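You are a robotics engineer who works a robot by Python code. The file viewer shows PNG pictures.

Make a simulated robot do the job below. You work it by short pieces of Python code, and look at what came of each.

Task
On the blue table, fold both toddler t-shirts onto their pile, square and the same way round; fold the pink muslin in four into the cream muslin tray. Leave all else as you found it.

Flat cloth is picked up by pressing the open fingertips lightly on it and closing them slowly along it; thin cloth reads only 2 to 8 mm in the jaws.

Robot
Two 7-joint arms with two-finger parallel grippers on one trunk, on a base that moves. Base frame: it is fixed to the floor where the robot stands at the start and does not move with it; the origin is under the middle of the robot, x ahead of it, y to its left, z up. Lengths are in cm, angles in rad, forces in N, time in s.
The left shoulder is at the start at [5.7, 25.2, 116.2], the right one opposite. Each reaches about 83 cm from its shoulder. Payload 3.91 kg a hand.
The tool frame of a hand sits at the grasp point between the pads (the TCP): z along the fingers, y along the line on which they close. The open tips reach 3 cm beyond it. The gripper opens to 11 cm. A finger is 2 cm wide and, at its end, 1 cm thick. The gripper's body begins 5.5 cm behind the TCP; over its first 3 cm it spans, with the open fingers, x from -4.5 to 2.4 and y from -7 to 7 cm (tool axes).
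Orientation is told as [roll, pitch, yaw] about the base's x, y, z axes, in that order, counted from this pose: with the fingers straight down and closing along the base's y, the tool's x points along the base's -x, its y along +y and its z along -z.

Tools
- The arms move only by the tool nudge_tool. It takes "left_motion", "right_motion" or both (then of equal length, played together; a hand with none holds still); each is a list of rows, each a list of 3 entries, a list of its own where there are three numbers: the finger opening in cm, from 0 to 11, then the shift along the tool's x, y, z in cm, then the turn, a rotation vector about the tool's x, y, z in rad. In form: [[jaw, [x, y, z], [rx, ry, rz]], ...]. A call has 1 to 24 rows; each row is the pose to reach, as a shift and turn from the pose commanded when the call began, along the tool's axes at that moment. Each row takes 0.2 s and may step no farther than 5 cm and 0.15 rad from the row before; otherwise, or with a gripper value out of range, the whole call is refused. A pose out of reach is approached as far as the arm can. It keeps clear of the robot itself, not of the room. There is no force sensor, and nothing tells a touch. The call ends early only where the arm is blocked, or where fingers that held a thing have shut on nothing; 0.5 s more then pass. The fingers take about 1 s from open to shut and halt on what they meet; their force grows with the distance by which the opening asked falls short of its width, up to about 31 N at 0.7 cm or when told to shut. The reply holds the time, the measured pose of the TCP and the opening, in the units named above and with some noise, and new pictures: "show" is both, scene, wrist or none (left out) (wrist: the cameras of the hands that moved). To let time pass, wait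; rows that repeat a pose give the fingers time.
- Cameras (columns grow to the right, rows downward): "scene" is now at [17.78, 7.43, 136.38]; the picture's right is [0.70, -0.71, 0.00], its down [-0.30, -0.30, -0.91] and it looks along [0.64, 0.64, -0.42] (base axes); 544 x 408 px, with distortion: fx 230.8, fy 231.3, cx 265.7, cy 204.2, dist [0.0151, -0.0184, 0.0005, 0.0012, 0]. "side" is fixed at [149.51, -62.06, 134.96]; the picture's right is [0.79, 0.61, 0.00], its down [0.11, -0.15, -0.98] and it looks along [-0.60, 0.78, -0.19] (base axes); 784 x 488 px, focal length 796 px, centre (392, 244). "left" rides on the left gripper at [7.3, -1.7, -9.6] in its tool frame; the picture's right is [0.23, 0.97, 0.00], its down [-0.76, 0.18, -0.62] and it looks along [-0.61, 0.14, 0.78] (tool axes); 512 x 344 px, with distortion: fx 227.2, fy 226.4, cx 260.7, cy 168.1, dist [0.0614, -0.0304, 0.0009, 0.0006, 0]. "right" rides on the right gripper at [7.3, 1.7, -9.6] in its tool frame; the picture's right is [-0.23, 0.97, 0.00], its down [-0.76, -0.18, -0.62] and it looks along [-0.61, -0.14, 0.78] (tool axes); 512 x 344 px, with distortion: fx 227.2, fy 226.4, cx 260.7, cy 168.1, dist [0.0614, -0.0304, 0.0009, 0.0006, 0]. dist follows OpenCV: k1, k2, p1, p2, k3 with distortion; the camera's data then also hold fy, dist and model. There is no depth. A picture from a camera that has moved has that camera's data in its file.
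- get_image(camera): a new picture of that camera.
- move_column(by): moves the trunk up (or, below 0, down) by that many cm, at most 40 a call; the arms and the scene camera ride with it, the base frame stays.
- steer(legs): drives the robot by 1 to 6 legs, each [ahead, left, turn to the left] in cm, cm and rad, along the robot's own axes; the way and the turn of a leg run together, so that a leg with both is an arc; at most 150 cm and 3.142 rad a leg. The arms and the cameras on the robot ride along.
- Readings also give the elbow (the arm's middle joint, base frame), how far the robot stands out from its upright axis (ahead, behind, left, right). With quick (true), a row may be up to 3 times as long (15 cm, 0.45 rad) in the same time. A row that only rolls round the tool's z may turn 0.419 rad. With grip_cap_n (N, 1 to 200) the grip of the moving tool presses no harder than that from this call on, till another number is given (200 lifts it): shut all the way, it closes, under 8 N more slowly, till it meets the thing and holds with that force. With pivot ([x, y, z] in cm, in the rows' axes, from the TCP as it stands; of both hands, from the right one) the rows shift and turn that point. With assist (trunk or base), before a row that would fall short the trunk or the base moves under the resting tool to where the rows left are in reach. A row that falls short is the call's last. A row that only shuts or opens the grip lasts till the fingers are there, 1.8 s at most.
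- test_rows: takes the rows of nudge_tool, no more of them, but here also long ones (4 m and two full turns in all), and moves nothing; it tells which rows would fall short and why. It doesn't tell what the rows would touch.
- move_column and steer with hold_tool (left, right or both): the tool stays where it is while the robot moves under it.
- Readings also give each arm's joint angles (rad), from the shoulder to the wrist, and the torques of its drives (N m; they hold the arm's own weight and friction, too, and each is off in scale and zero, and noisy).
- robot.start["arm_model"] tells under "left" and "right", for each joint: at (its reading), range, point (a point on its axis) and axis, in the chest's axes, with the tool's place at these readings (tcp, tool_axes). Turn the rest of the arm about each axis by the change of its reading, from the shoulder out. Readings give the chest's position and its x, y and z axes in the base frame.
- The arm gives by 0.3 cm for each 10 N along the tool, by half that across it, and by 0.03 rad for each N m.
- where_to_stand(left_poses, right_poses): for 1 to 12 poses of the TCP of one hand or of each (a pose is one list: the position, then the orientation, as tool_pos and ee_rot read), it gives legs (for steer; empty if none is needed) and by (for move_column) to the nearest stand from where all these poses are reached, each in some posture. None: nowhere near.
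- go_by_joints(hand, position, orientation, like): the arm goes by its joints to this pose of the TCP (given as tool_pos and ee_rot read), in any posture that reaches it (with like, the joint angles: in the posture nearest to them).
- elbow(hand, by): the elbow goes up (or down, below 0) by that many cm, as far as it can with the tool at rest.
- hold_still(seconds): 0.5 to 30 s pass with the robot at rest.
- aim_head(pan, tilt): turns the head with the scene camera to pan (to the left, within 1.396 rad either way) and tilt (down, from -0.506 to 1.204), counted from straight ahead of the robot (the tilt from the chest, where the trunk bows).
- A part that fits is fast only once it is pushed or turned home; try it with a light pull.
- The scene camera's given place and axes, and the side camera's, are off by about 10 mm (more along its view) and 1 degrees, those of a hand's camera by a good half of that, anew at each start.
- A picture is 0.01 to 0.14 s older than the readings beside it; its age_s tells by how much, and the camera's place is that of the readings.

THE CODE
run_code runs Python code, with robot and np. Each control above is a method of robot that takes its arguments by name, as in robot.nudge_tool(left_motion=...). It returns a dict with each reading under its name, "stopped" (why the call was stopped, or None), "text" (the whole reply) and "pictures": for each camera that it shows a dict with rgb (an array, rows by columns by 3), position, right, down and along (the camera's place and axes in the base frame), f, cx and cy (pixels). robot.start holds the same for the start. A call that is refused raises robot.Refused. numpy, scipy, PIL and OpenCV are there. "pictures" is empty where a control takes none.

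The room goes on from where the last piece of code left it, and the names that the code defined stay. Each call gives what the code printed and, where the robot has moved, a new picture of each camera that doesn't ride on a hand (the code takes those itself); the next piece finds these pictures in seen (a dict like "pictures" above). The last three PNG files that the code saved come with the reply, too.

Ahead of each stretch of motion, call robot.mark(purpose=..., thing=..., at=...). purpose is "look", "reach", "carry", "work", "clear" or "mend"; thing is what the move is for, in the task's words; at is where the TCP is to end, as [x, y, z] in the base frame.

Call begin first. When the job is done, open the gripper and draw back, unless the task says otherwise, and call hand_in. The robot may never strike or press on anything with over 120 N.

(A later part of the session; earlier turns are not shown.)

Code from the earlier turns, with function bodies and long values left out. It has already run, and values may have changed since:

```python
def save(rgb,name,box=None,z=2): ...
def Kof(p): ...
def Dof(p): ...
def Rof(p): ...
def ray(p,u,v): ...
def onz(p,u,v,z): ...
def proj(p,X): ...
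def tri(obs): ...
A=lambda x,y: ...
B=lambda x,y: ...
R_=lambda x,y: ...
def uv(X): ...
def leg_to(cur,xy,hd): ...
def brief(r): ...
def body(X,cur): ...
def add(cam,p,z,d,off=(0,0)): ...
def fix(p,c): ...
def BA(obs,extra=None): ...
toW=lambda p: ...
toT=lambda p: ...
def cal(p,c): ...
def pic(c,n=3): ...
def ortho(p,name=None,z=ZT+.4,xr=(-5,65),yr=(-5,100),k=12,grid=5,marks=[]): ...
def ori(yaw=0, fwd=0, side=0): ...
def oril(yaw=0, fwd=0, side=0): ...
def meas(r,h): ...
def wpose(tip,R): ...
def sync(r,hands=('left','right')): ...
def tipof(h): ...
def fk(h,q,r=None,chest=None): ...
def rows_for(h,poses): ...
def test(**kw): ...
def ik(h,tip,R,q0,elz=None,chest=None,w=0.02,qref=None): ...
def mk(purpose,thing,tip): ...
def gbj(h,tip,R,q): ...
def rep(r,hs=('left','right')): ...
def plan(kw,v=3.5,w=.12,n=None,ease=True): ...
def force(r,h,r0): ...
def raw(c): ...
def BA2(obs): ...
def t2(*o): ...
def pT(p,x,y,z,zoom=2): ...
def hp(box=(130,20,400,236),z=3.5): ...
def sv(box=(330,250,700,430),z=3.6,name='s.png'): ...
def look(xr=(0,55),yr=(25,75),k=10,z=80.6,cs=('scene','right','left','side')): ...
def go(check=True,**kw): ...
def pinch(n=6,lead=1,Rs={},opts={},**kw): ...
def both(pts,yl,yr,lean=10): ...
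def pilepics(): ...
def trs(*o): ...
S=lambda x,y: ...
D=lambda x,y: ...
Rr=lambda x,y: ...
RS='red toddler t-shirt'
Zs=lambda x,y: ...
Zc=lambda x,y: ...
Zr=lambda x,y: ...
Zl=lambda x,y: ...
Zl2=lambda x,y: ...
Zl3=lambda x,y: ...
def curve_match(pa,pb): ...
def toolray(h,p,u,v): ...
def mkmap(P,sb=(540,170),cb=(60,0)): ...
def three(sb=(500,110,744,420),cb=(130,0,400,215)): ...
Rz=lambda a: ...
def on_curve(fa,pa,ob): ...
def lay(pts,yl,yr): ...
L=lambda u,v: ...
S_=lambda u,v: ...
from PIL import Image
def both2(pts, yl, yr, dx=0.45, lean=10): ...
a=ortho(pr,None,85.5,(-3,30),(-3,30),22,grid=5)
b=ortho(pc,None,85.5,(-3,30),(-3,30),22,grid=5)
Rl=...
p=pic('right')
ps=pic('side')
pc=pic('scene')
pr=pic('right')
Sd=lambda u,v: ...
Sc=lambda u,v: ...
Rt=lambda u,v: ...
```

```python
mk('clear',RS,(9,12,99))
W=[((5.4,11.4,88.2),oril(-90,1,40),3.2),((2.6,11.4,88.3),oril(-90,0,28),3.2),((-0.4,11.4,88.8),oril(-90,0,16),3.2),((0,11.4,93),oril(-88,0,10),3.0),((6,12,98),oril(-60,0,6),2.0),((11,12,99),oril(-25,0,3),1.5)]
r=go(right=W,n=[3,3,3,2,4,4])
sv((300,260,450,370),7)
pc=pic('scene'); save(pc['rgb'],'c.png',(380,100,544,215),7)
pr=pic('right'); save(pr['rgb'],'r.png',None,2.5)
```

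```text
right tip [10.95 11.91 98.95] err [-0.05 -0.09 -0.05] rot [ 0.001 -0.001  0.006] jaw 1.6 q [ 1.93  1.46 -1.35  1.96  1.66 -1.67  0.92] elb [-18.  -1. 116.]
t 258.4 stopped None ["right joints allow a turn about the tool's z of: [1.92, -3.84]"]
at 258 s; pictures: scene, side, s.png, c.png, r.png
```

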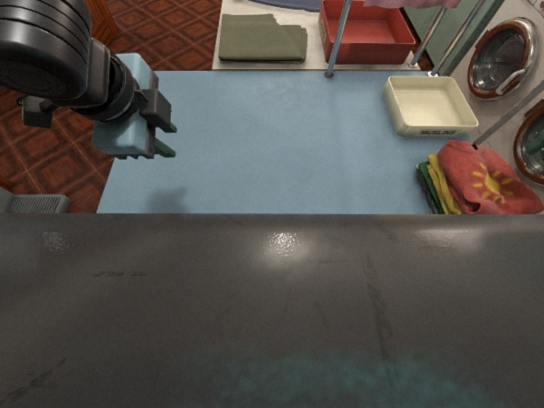

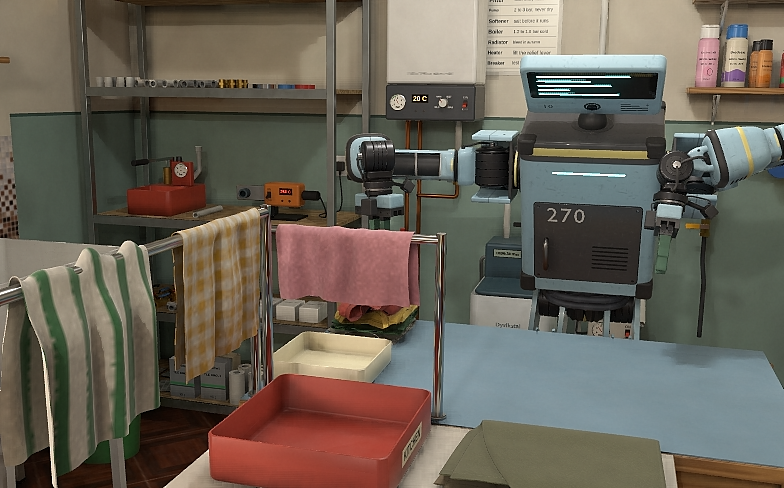

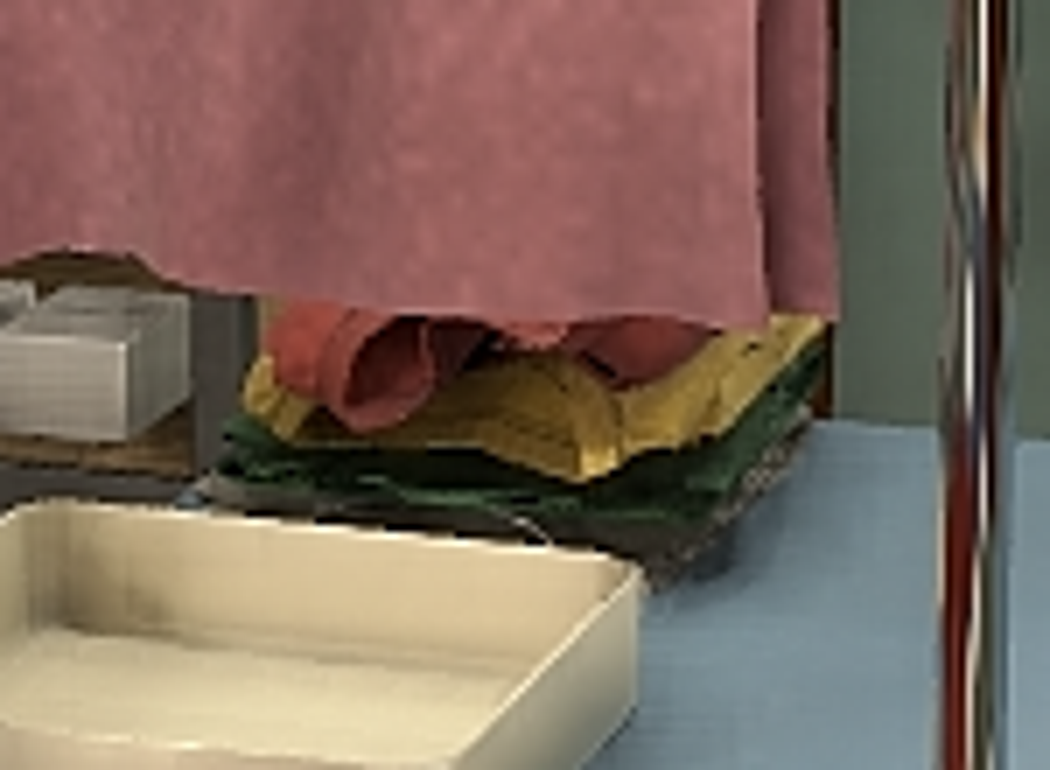

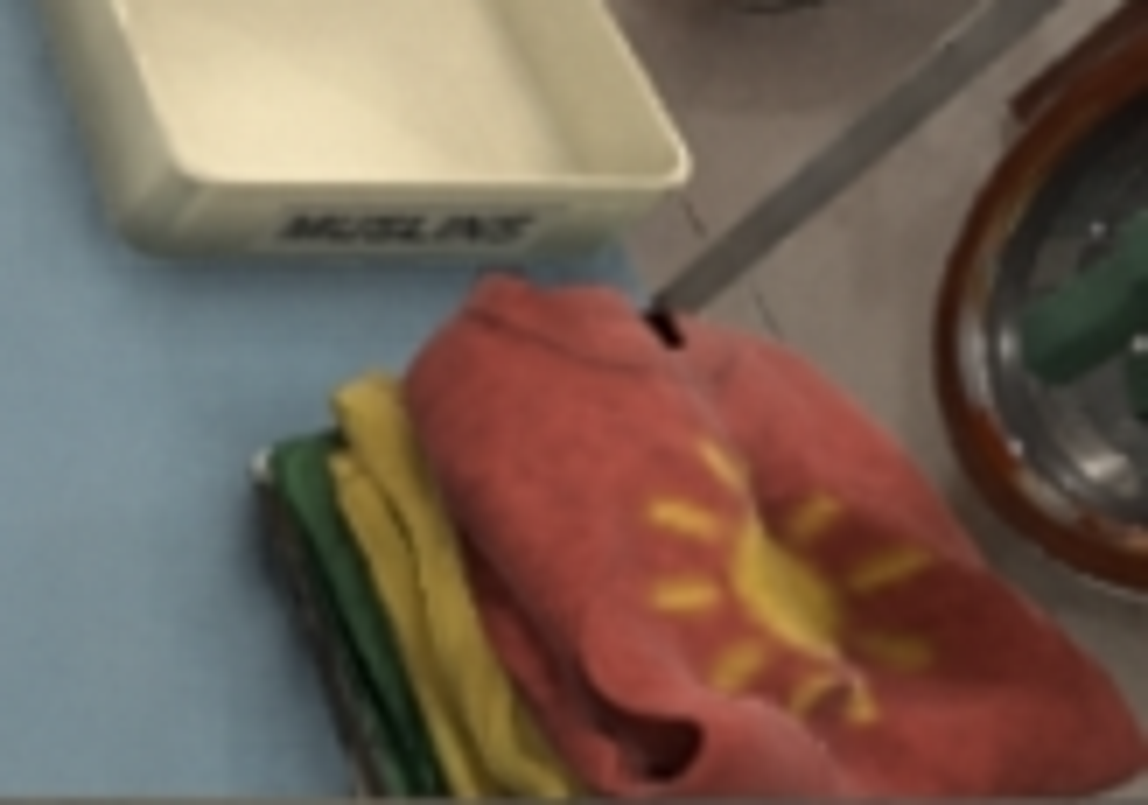

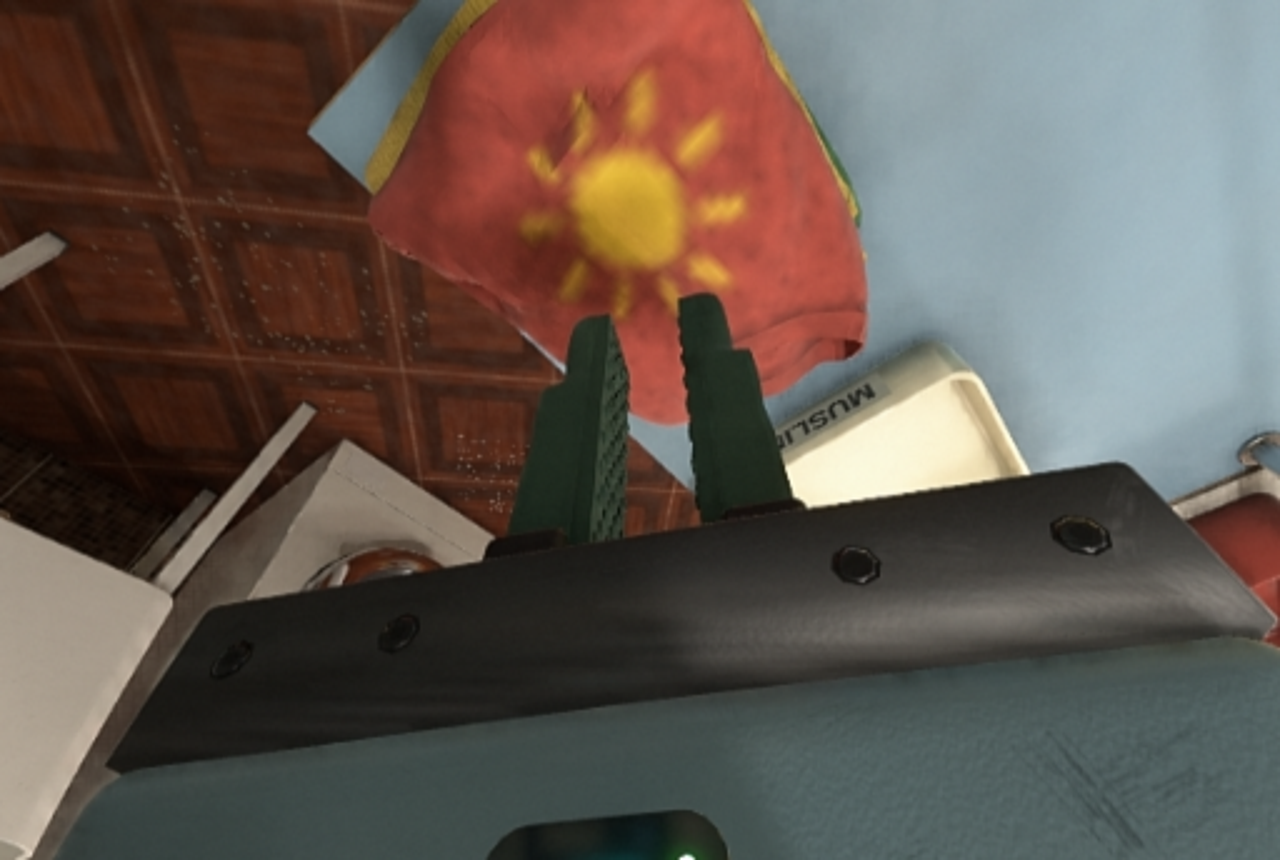

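```python
ps=pic('side'); pc=pic('scene'); pr=pic('right')
Sd=lambda u,v:(ps,300+u/7,260+v/7)
Sc=lambda u,v:(pc,380+u/7,100+v/7)
Rt=lambda u,v:(pr,u/2.5,v/2.5)
for nm,a,b in [('ray top',(705,443),(728,282)),('ray UL',(655,512),(745,207)),('ray L',(657,598),(720,118)),('ray LL',(715,680),(648,68)),('ray UR1',(830,500),(672,310)),('ray UR2',(925,555),(620,315)),('ray R',(925,655),(565,298)),('collar L',(490,275),(858,350)),('collar mid',(650,365),(760,350)),('corner R',(1145,745),(372,215))]:
    print(nm,trs(Sc(*a),Rt(*b)))
a=ortho(pr,None,89.5,(-3,30),(-3,30),22,grid=5); b=ortho(pc,None,89.5,(-3,30),(-3,30),22,grid=5)
Image.fromarray(np.hstack([np.array(a),np.array(b)])).save('t.png')
pl=pic('left'); save(pl['rgb'],'l.png',None,2.5)
```

```text
ray top (array([14.5, 13.4, 90.6]), [0.3, 0.3])
ray UL (array([12.5, 15.4, 90.2]), [0.4, 0.4])
ray L (array([ 9.7, 16.4, 89.9]), [0.3, 0.3])
ray LL (array([ 7.2, 15.3, 89.4]), [0.2, 0.2])
ray UR1 (array([13. , 11. , 91.1]), [1.1, 1.1])
ray UR2 (array([11.5,  9.3, 91.3]), [1.4, 1.4])
ray R (array([10.5,  6.7, 87.7]), [1.7, 1.7])
collar L (array([21.9, 16.1, 89.4]), [0.3, 0.3])
collar mid (array([18.4, 12.7, 89.7]), [0.6, 0.6])
corner R (array([ 4.6,  4.7, 90.2]), [0.1, 0.1])
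at 258 s; pictures: t.png, l.png
```

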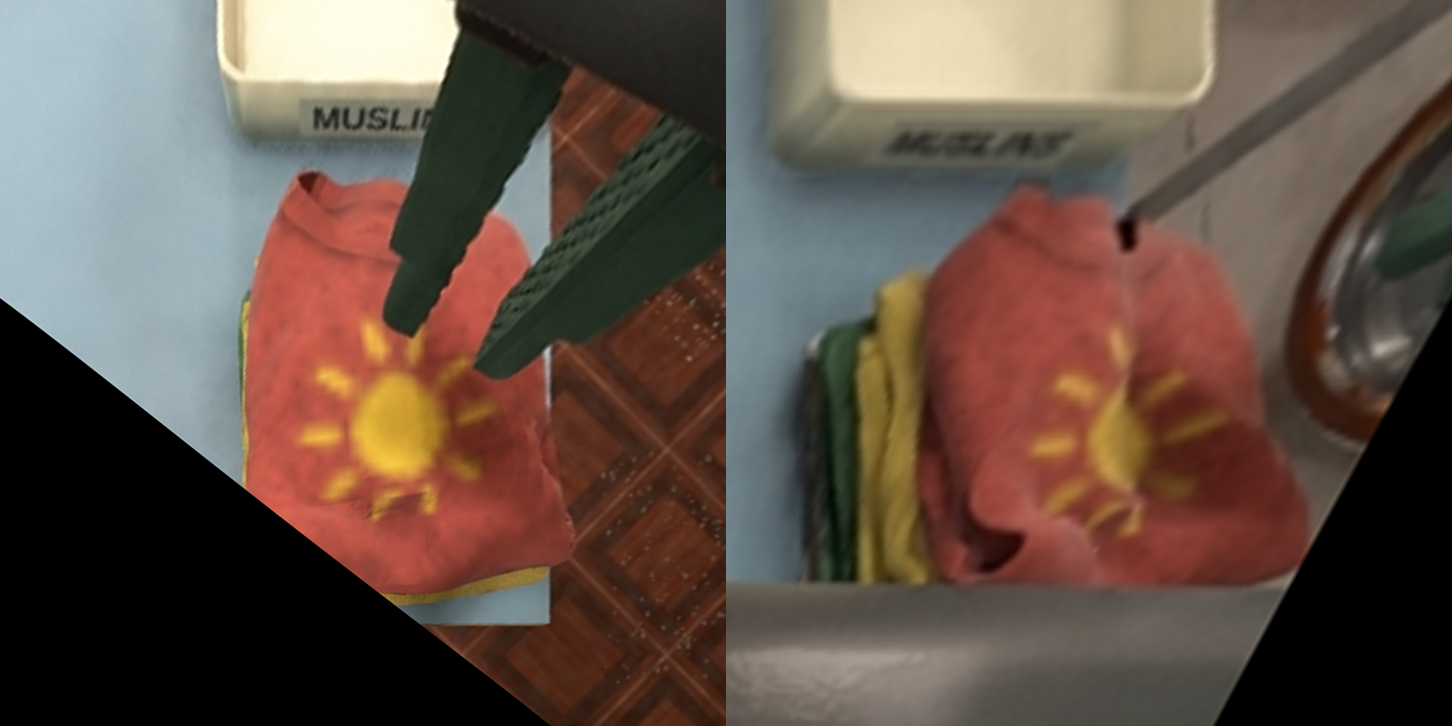

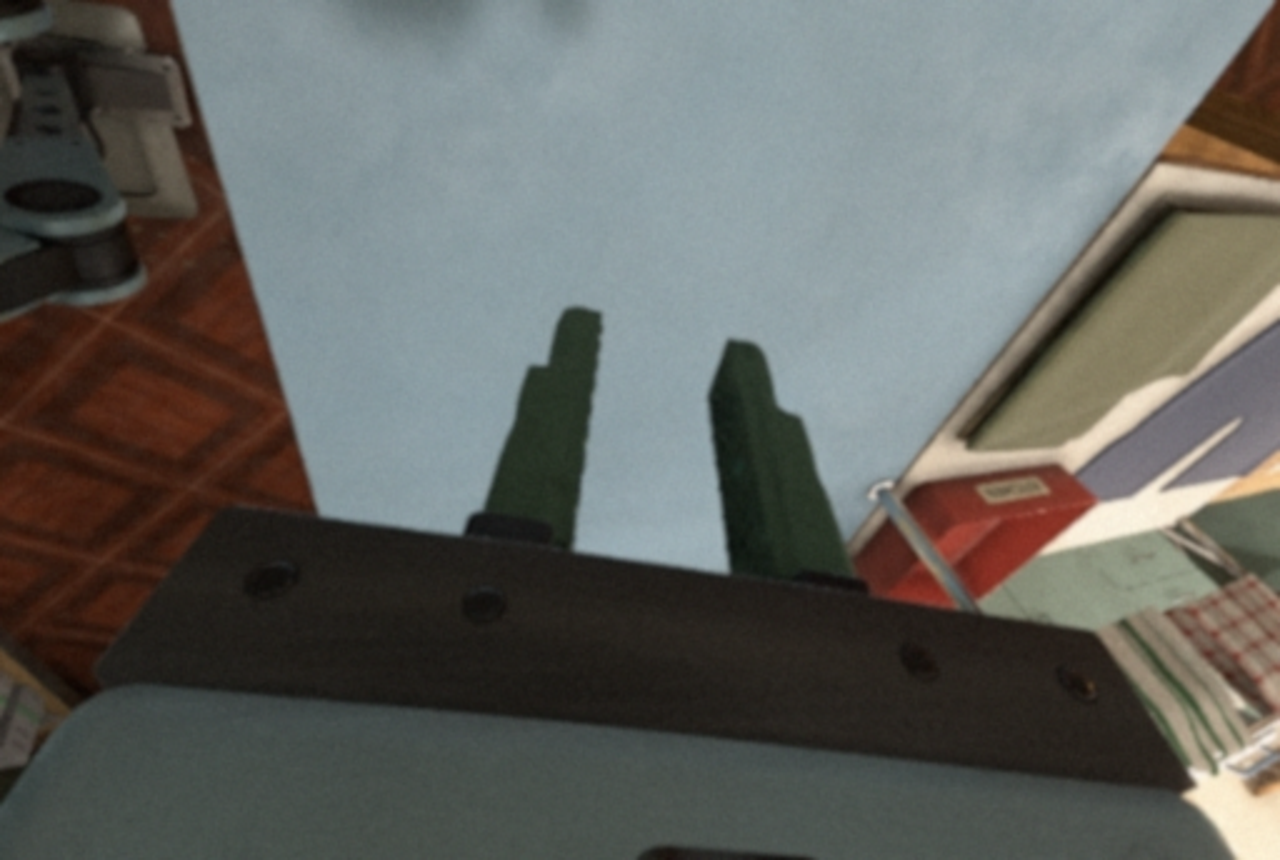

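```python
mk('work',RS,(16,11.1,87.6))
W=[((15.3,11.8,92.5),oril(-3,3),2.0),((16,11.8,87.8),oril(0,3),2.0),((16,11.1,87.6),oril(0,3),11),((14.5,11.1,92.5),oril(0,3),11),((12,11.2,97),oril(0,0),8)]
r=go(right=W[:3],n=[4,3,6])
pr=pic('right'); save(pr['rgb'],'r.png',None,2.5)
pc=pic('scene'); save(pc['rgb'],'c.png',(380,100,544,215),7)
sv((300,260,450,370),7)
```

```text
right tip [15.95 11.12 87.61] err [-0.05  0.02  0.01] rot [ 0.002  0.002 -0.   ] jaw 10.95 q [ 1.78  1.33 -1.52  1.79  1.46 -1.38  0.46] elb [-14.   0. 114.]
t 261.6 stopped None ["right joints allow a turn about the tool's z of: [2.443, -3.316]"]
at 262 s; pictures: scene, side, r.png, c.png, s.png
```

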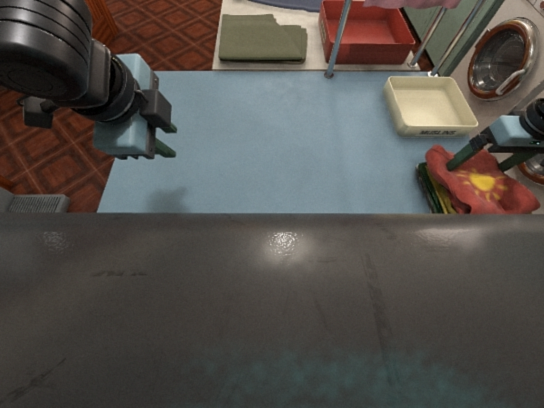

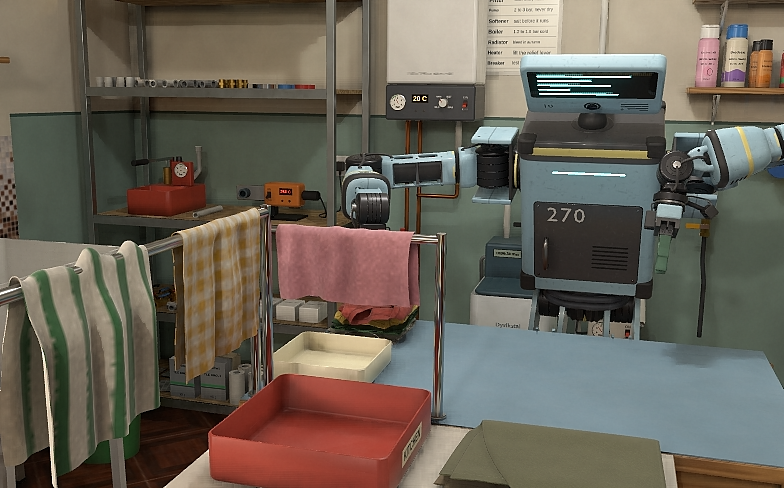

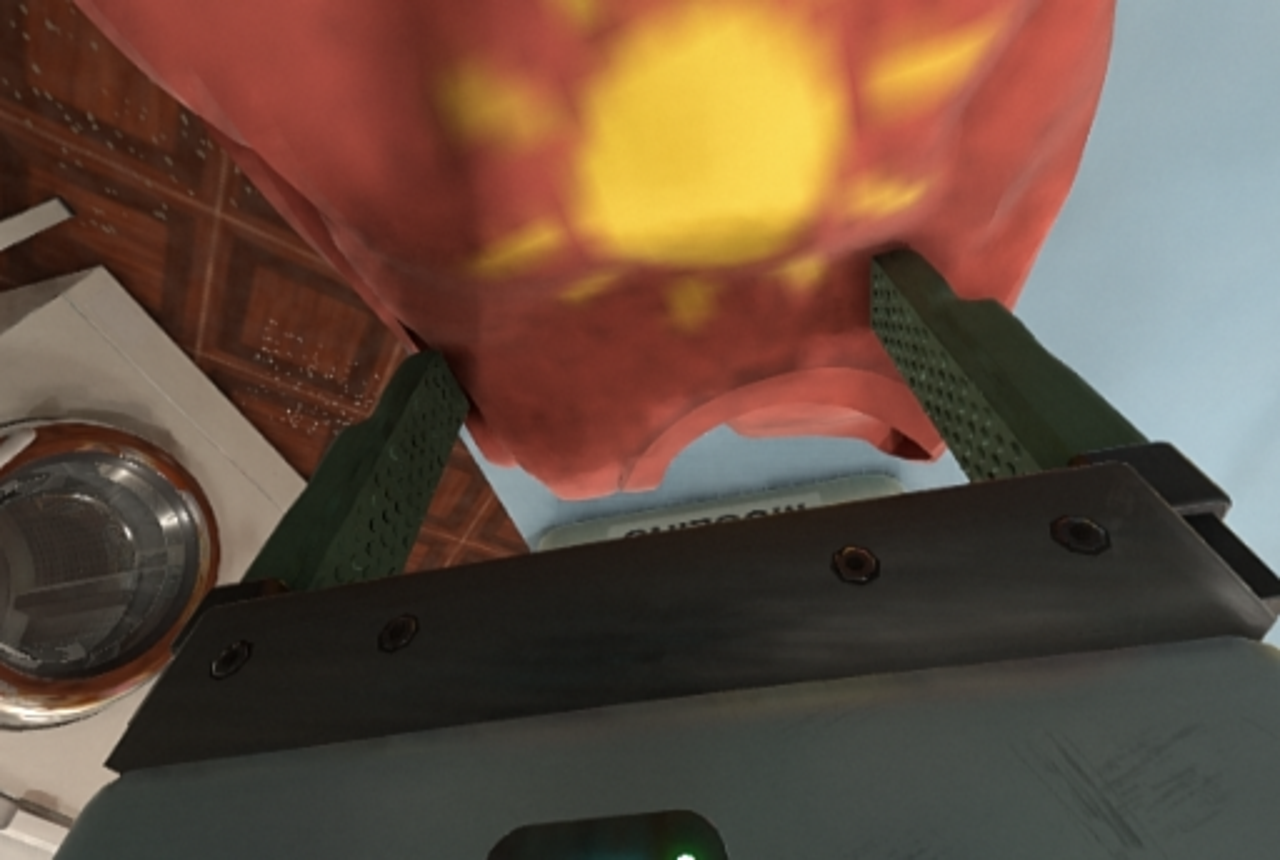

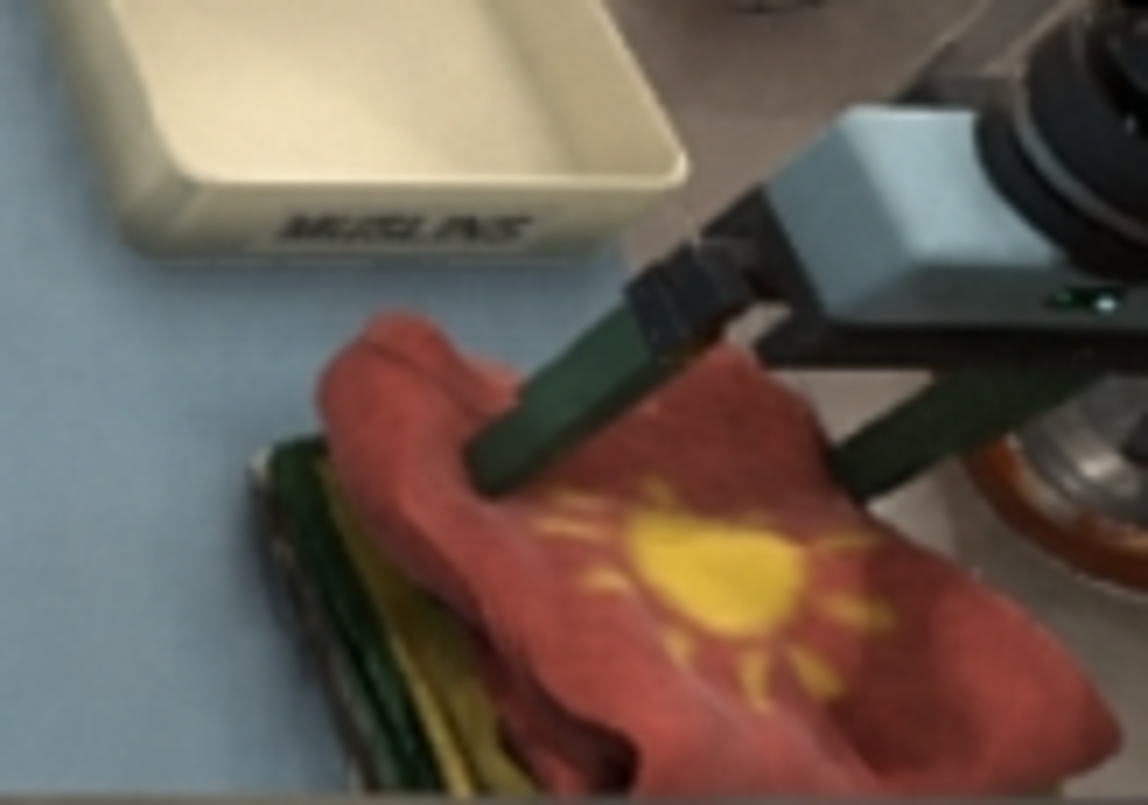

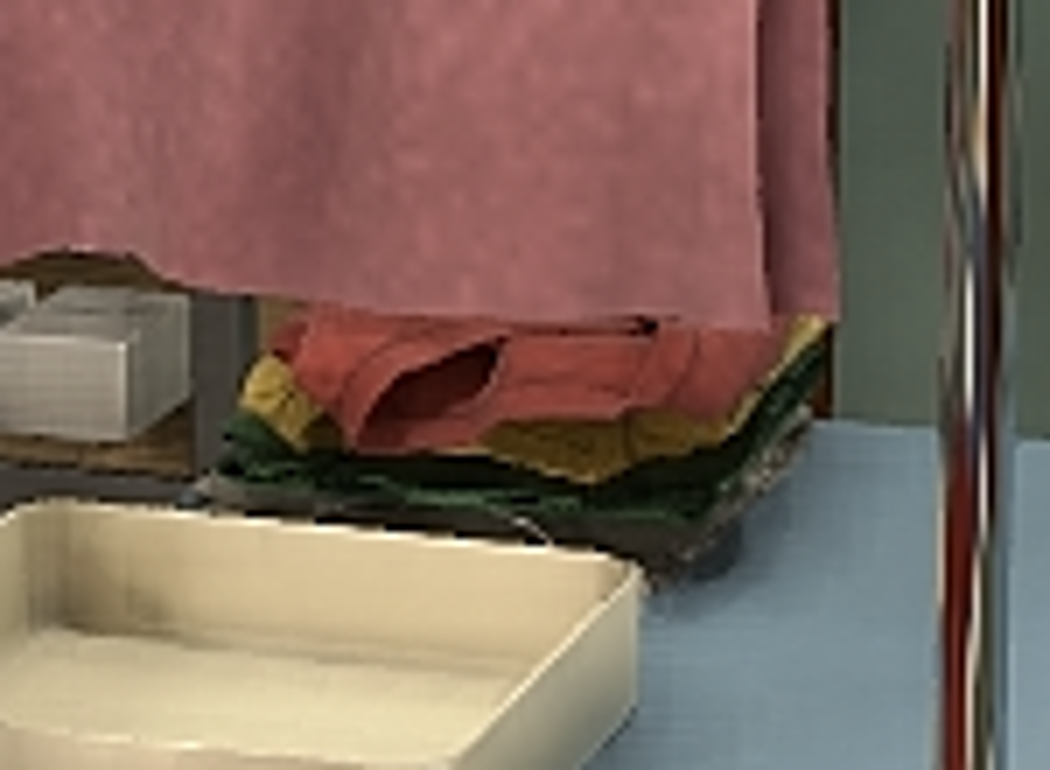

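```python
r=go(right=[((15,11.3,92),oril(0,3),10),((12.5,11.6,97),oril(0,0),8)],n=[2,3])
pr=pic('right'); pc=pic('scene'); ps=pic('side')
a=ortho(pr,None,88.5,(-3,30),(-3,30),22,grid=5); b=ortho(pc,None,88.5,(-3,30),(-3,30),22,grid=5)
Image.fromarray(np.hstack([np.array(a),np.array(b)])).save('t.png')
save(pr['rgb'],'r.png',None,2.5); save(pc['rgb'],'c.png',(380,100,544,215),7)
```

```text
right tip [12.53 11.58 96.97] err [ 0.03 -0.02 -0.03] rot [ 0.002 -0.003  0.001] jaw 7.98 q [ 1.91  1.4  -1.39  1.91  1.59 -1.66  0.5 ] elb [-16.  -0. 116.]
t 264.0 stopped None ["right joints allow a turn about the tool's z of: [2.443, -3.491]"]
at 264 s; pictures: scene, side, t.png, r.png, c.png
```

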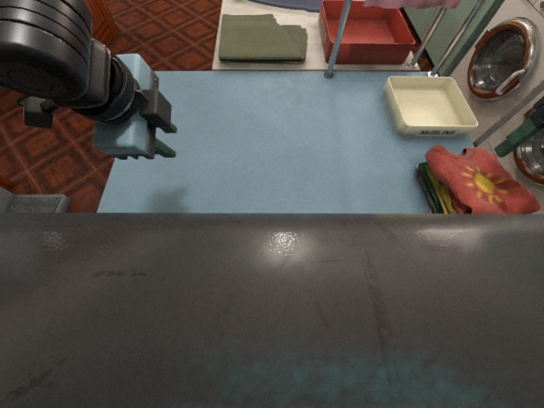

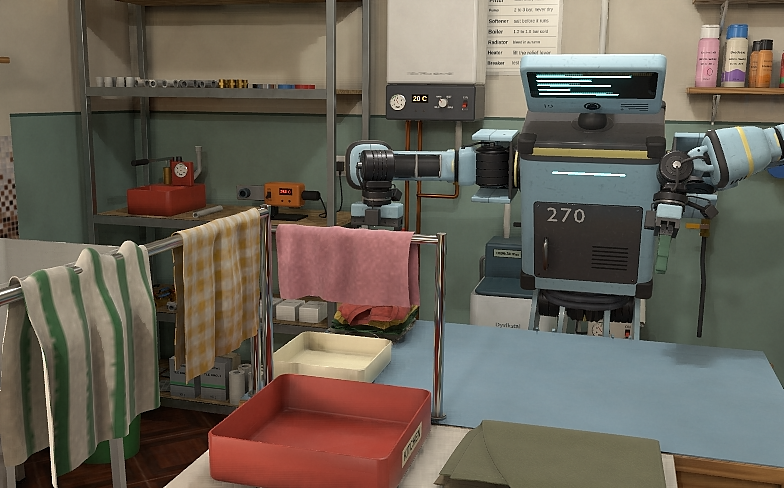

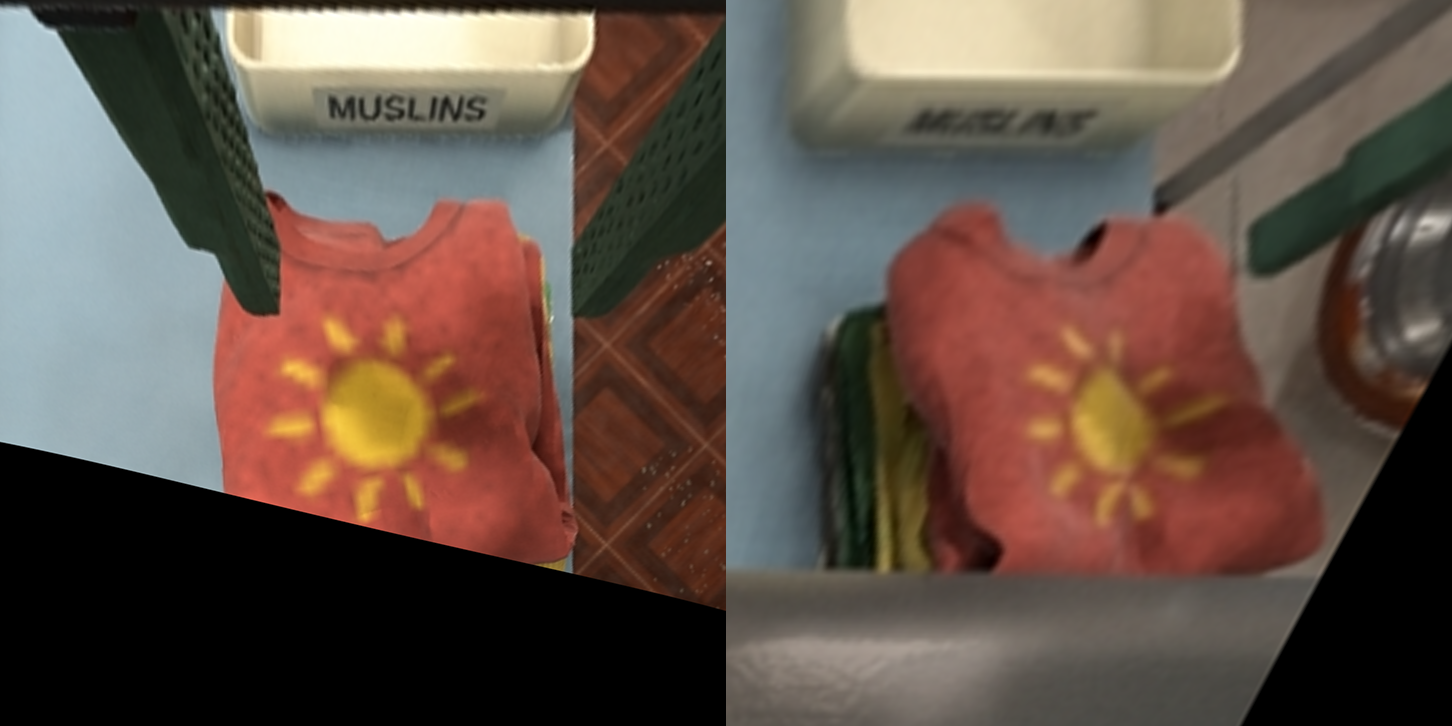

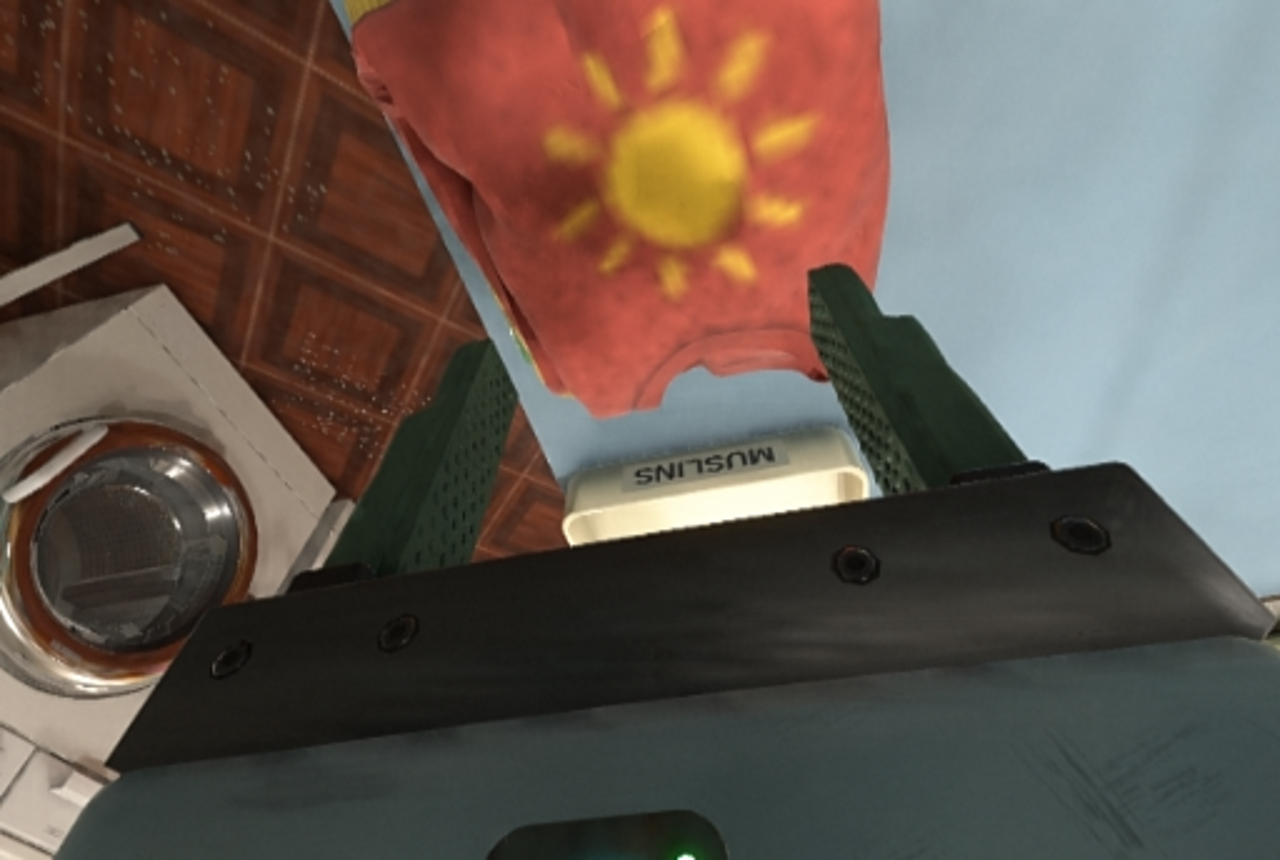

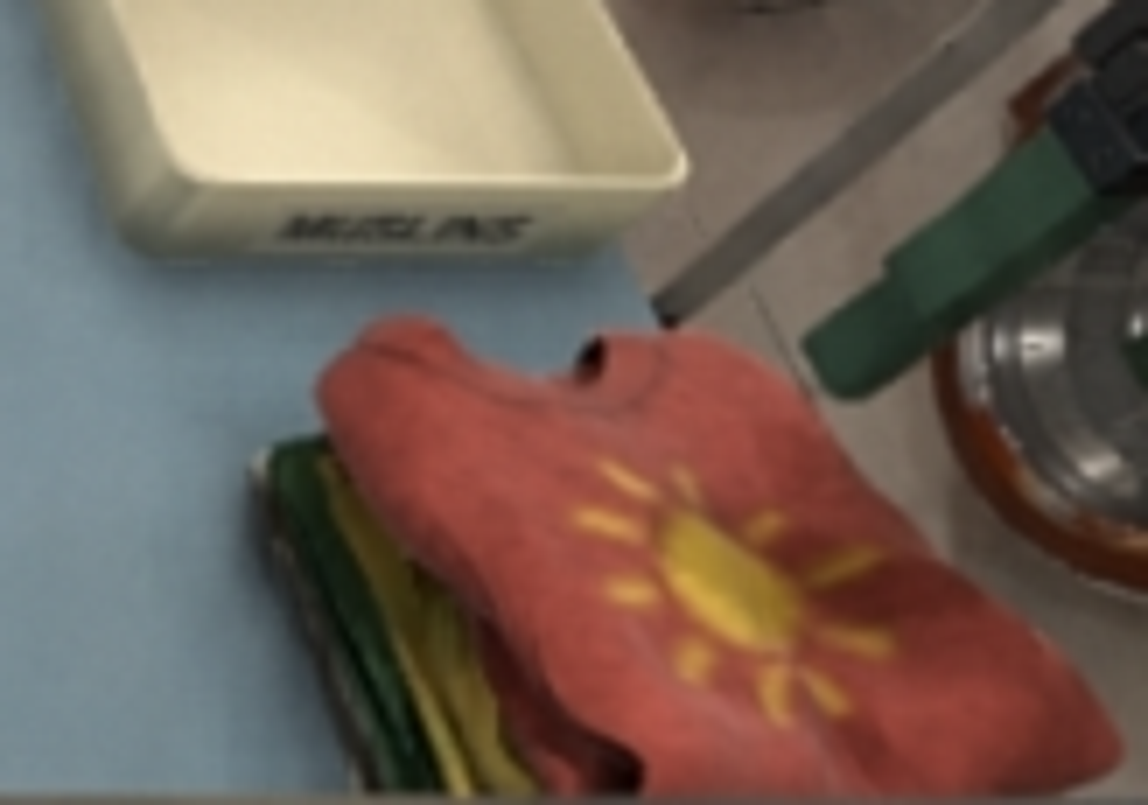

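```python
mk('work',RS,(16.2,11.0,87.0))
W=[((15.6,12.6,90.8),oril(0,3),7.0),((16,12.6,87.0),oril(0,3),7.0),((16.2,11.1,87.0),oril(-2,3),8.4),((15.4,11.1,91.5),oril(-2,3),8.4),((11,12,99),oril(0,0),8)]
r=go(right=W,n=[3,3,4,2,3])
pr=pic('right'); pc=pic('scene'); ps=pic('side')
a=ortho(pr,None,88.0,(-3,30),(-3,30),22,grid=5); b=ortho(pc,None,88.0,(-3,30),(-3,30),22,grid=5)
Image.fromarray(np.hstack([np.array(a),np.array(b)])).save('t.png')
save(pr['rgb'],'r.png',None,2.5); save(pc['rgb'],'c.png',(380,100,544,215),7)
```

```text
right tip [10.96 11.96 99.03] err [-0.04 -0.04  0.03] rot [-0.002 -0.003  0.002] jaw 8.15 q [ 1.96  1.43 -1.38  1.96  1.62 -1.71  0.52] elb [-17.  -1. 116.]
t 267.4 stopped None ["right joints allow a turn about the tool's z of: [2.443, -3.491]"]
at 267 s; pictures: scene, side, t.png, r.png, c.png
```

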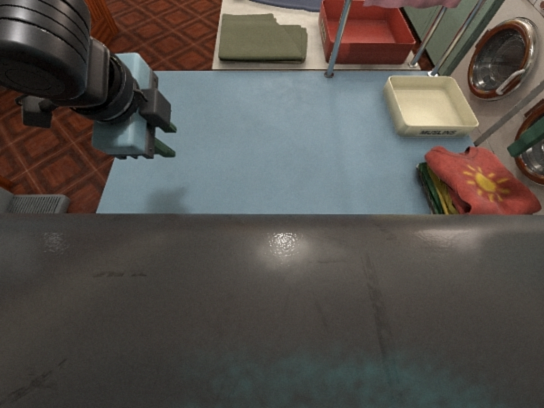

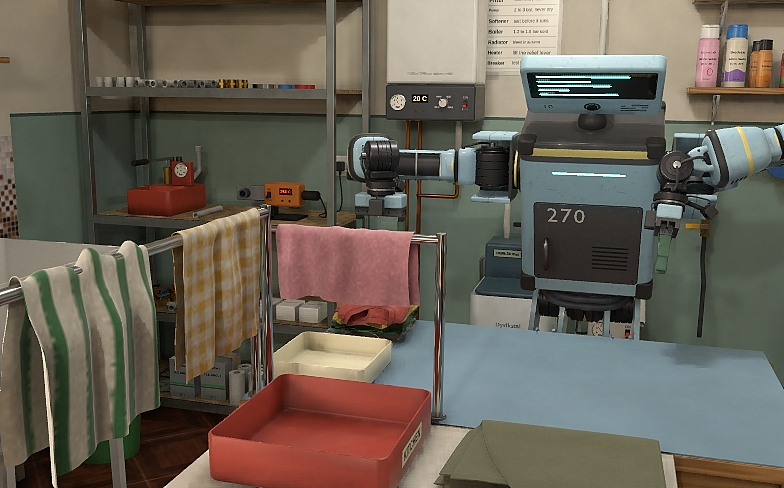

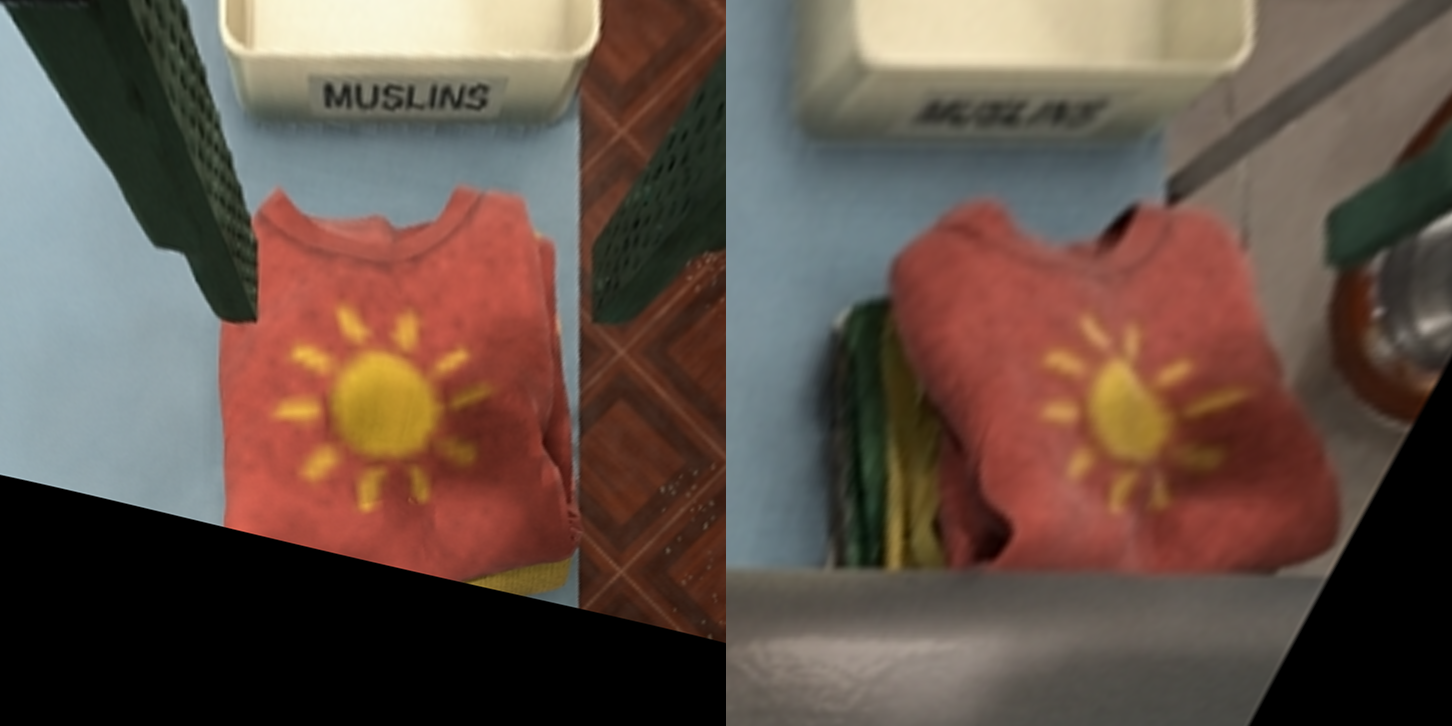

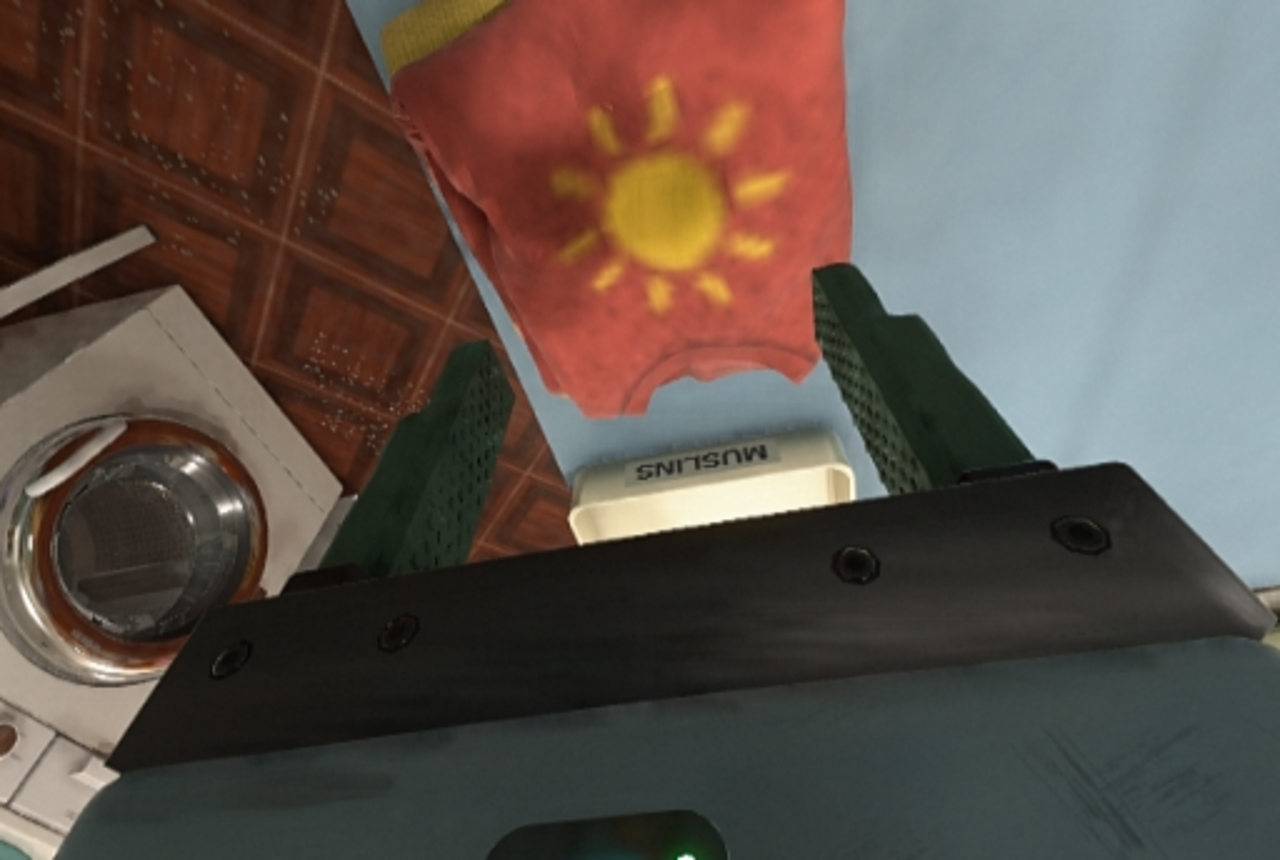

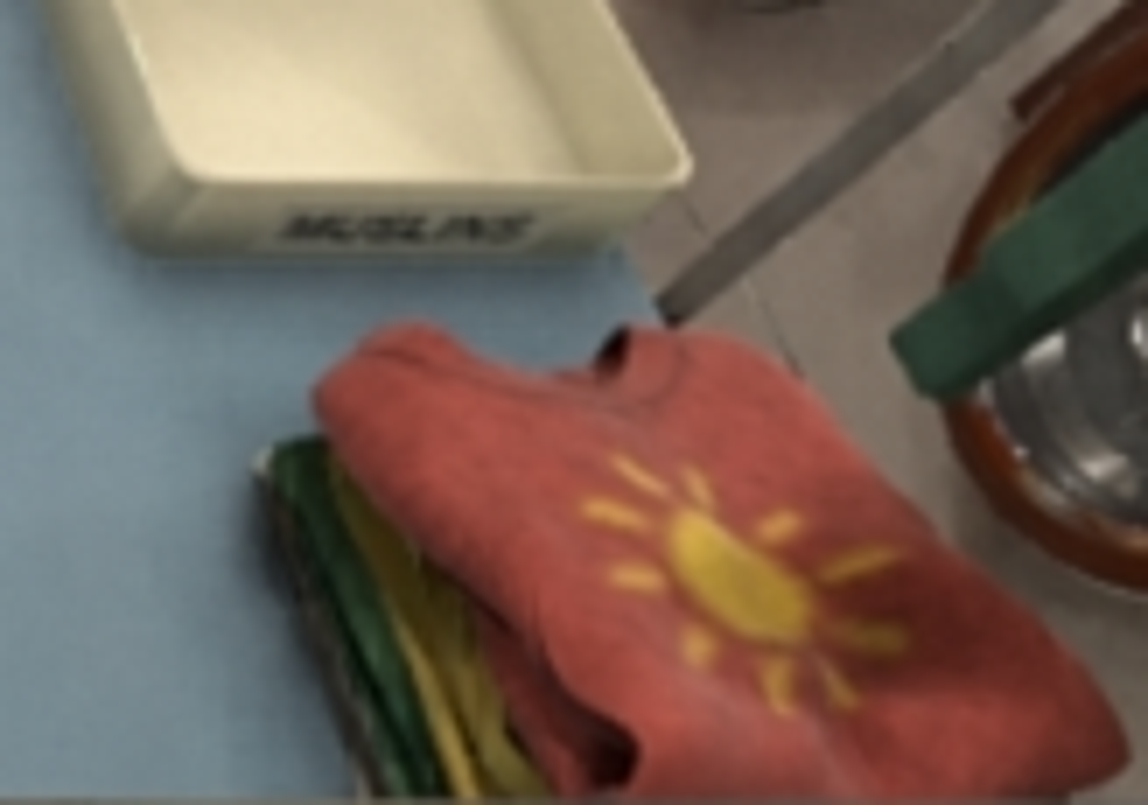

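```python
MS='pink muslin'
robot.mark(purpose='look',thing=MS,at=[float(v) for v in toW(tipof('right'))])
r=robot.aim_head(pan=0,tilt=0.68)
print(r['stopped'],r['head pan, tilt'],r['stands out'])
pc=pic('scene',5); ps=pic('side',5)
save(pc['rgb'],'c0.png',None,2.4)
save(pc['rgb'],'c.png',(310,70,470,220),7)
save(ps['rgb'],'s.png',(255,205,455,325),6.5)
```

```text
None [0.0, 0.682] [46.0, 28.0, 55.0, 64.0]
at 269 s; pictures: scene, side, c0.png, c.png, s.png
```

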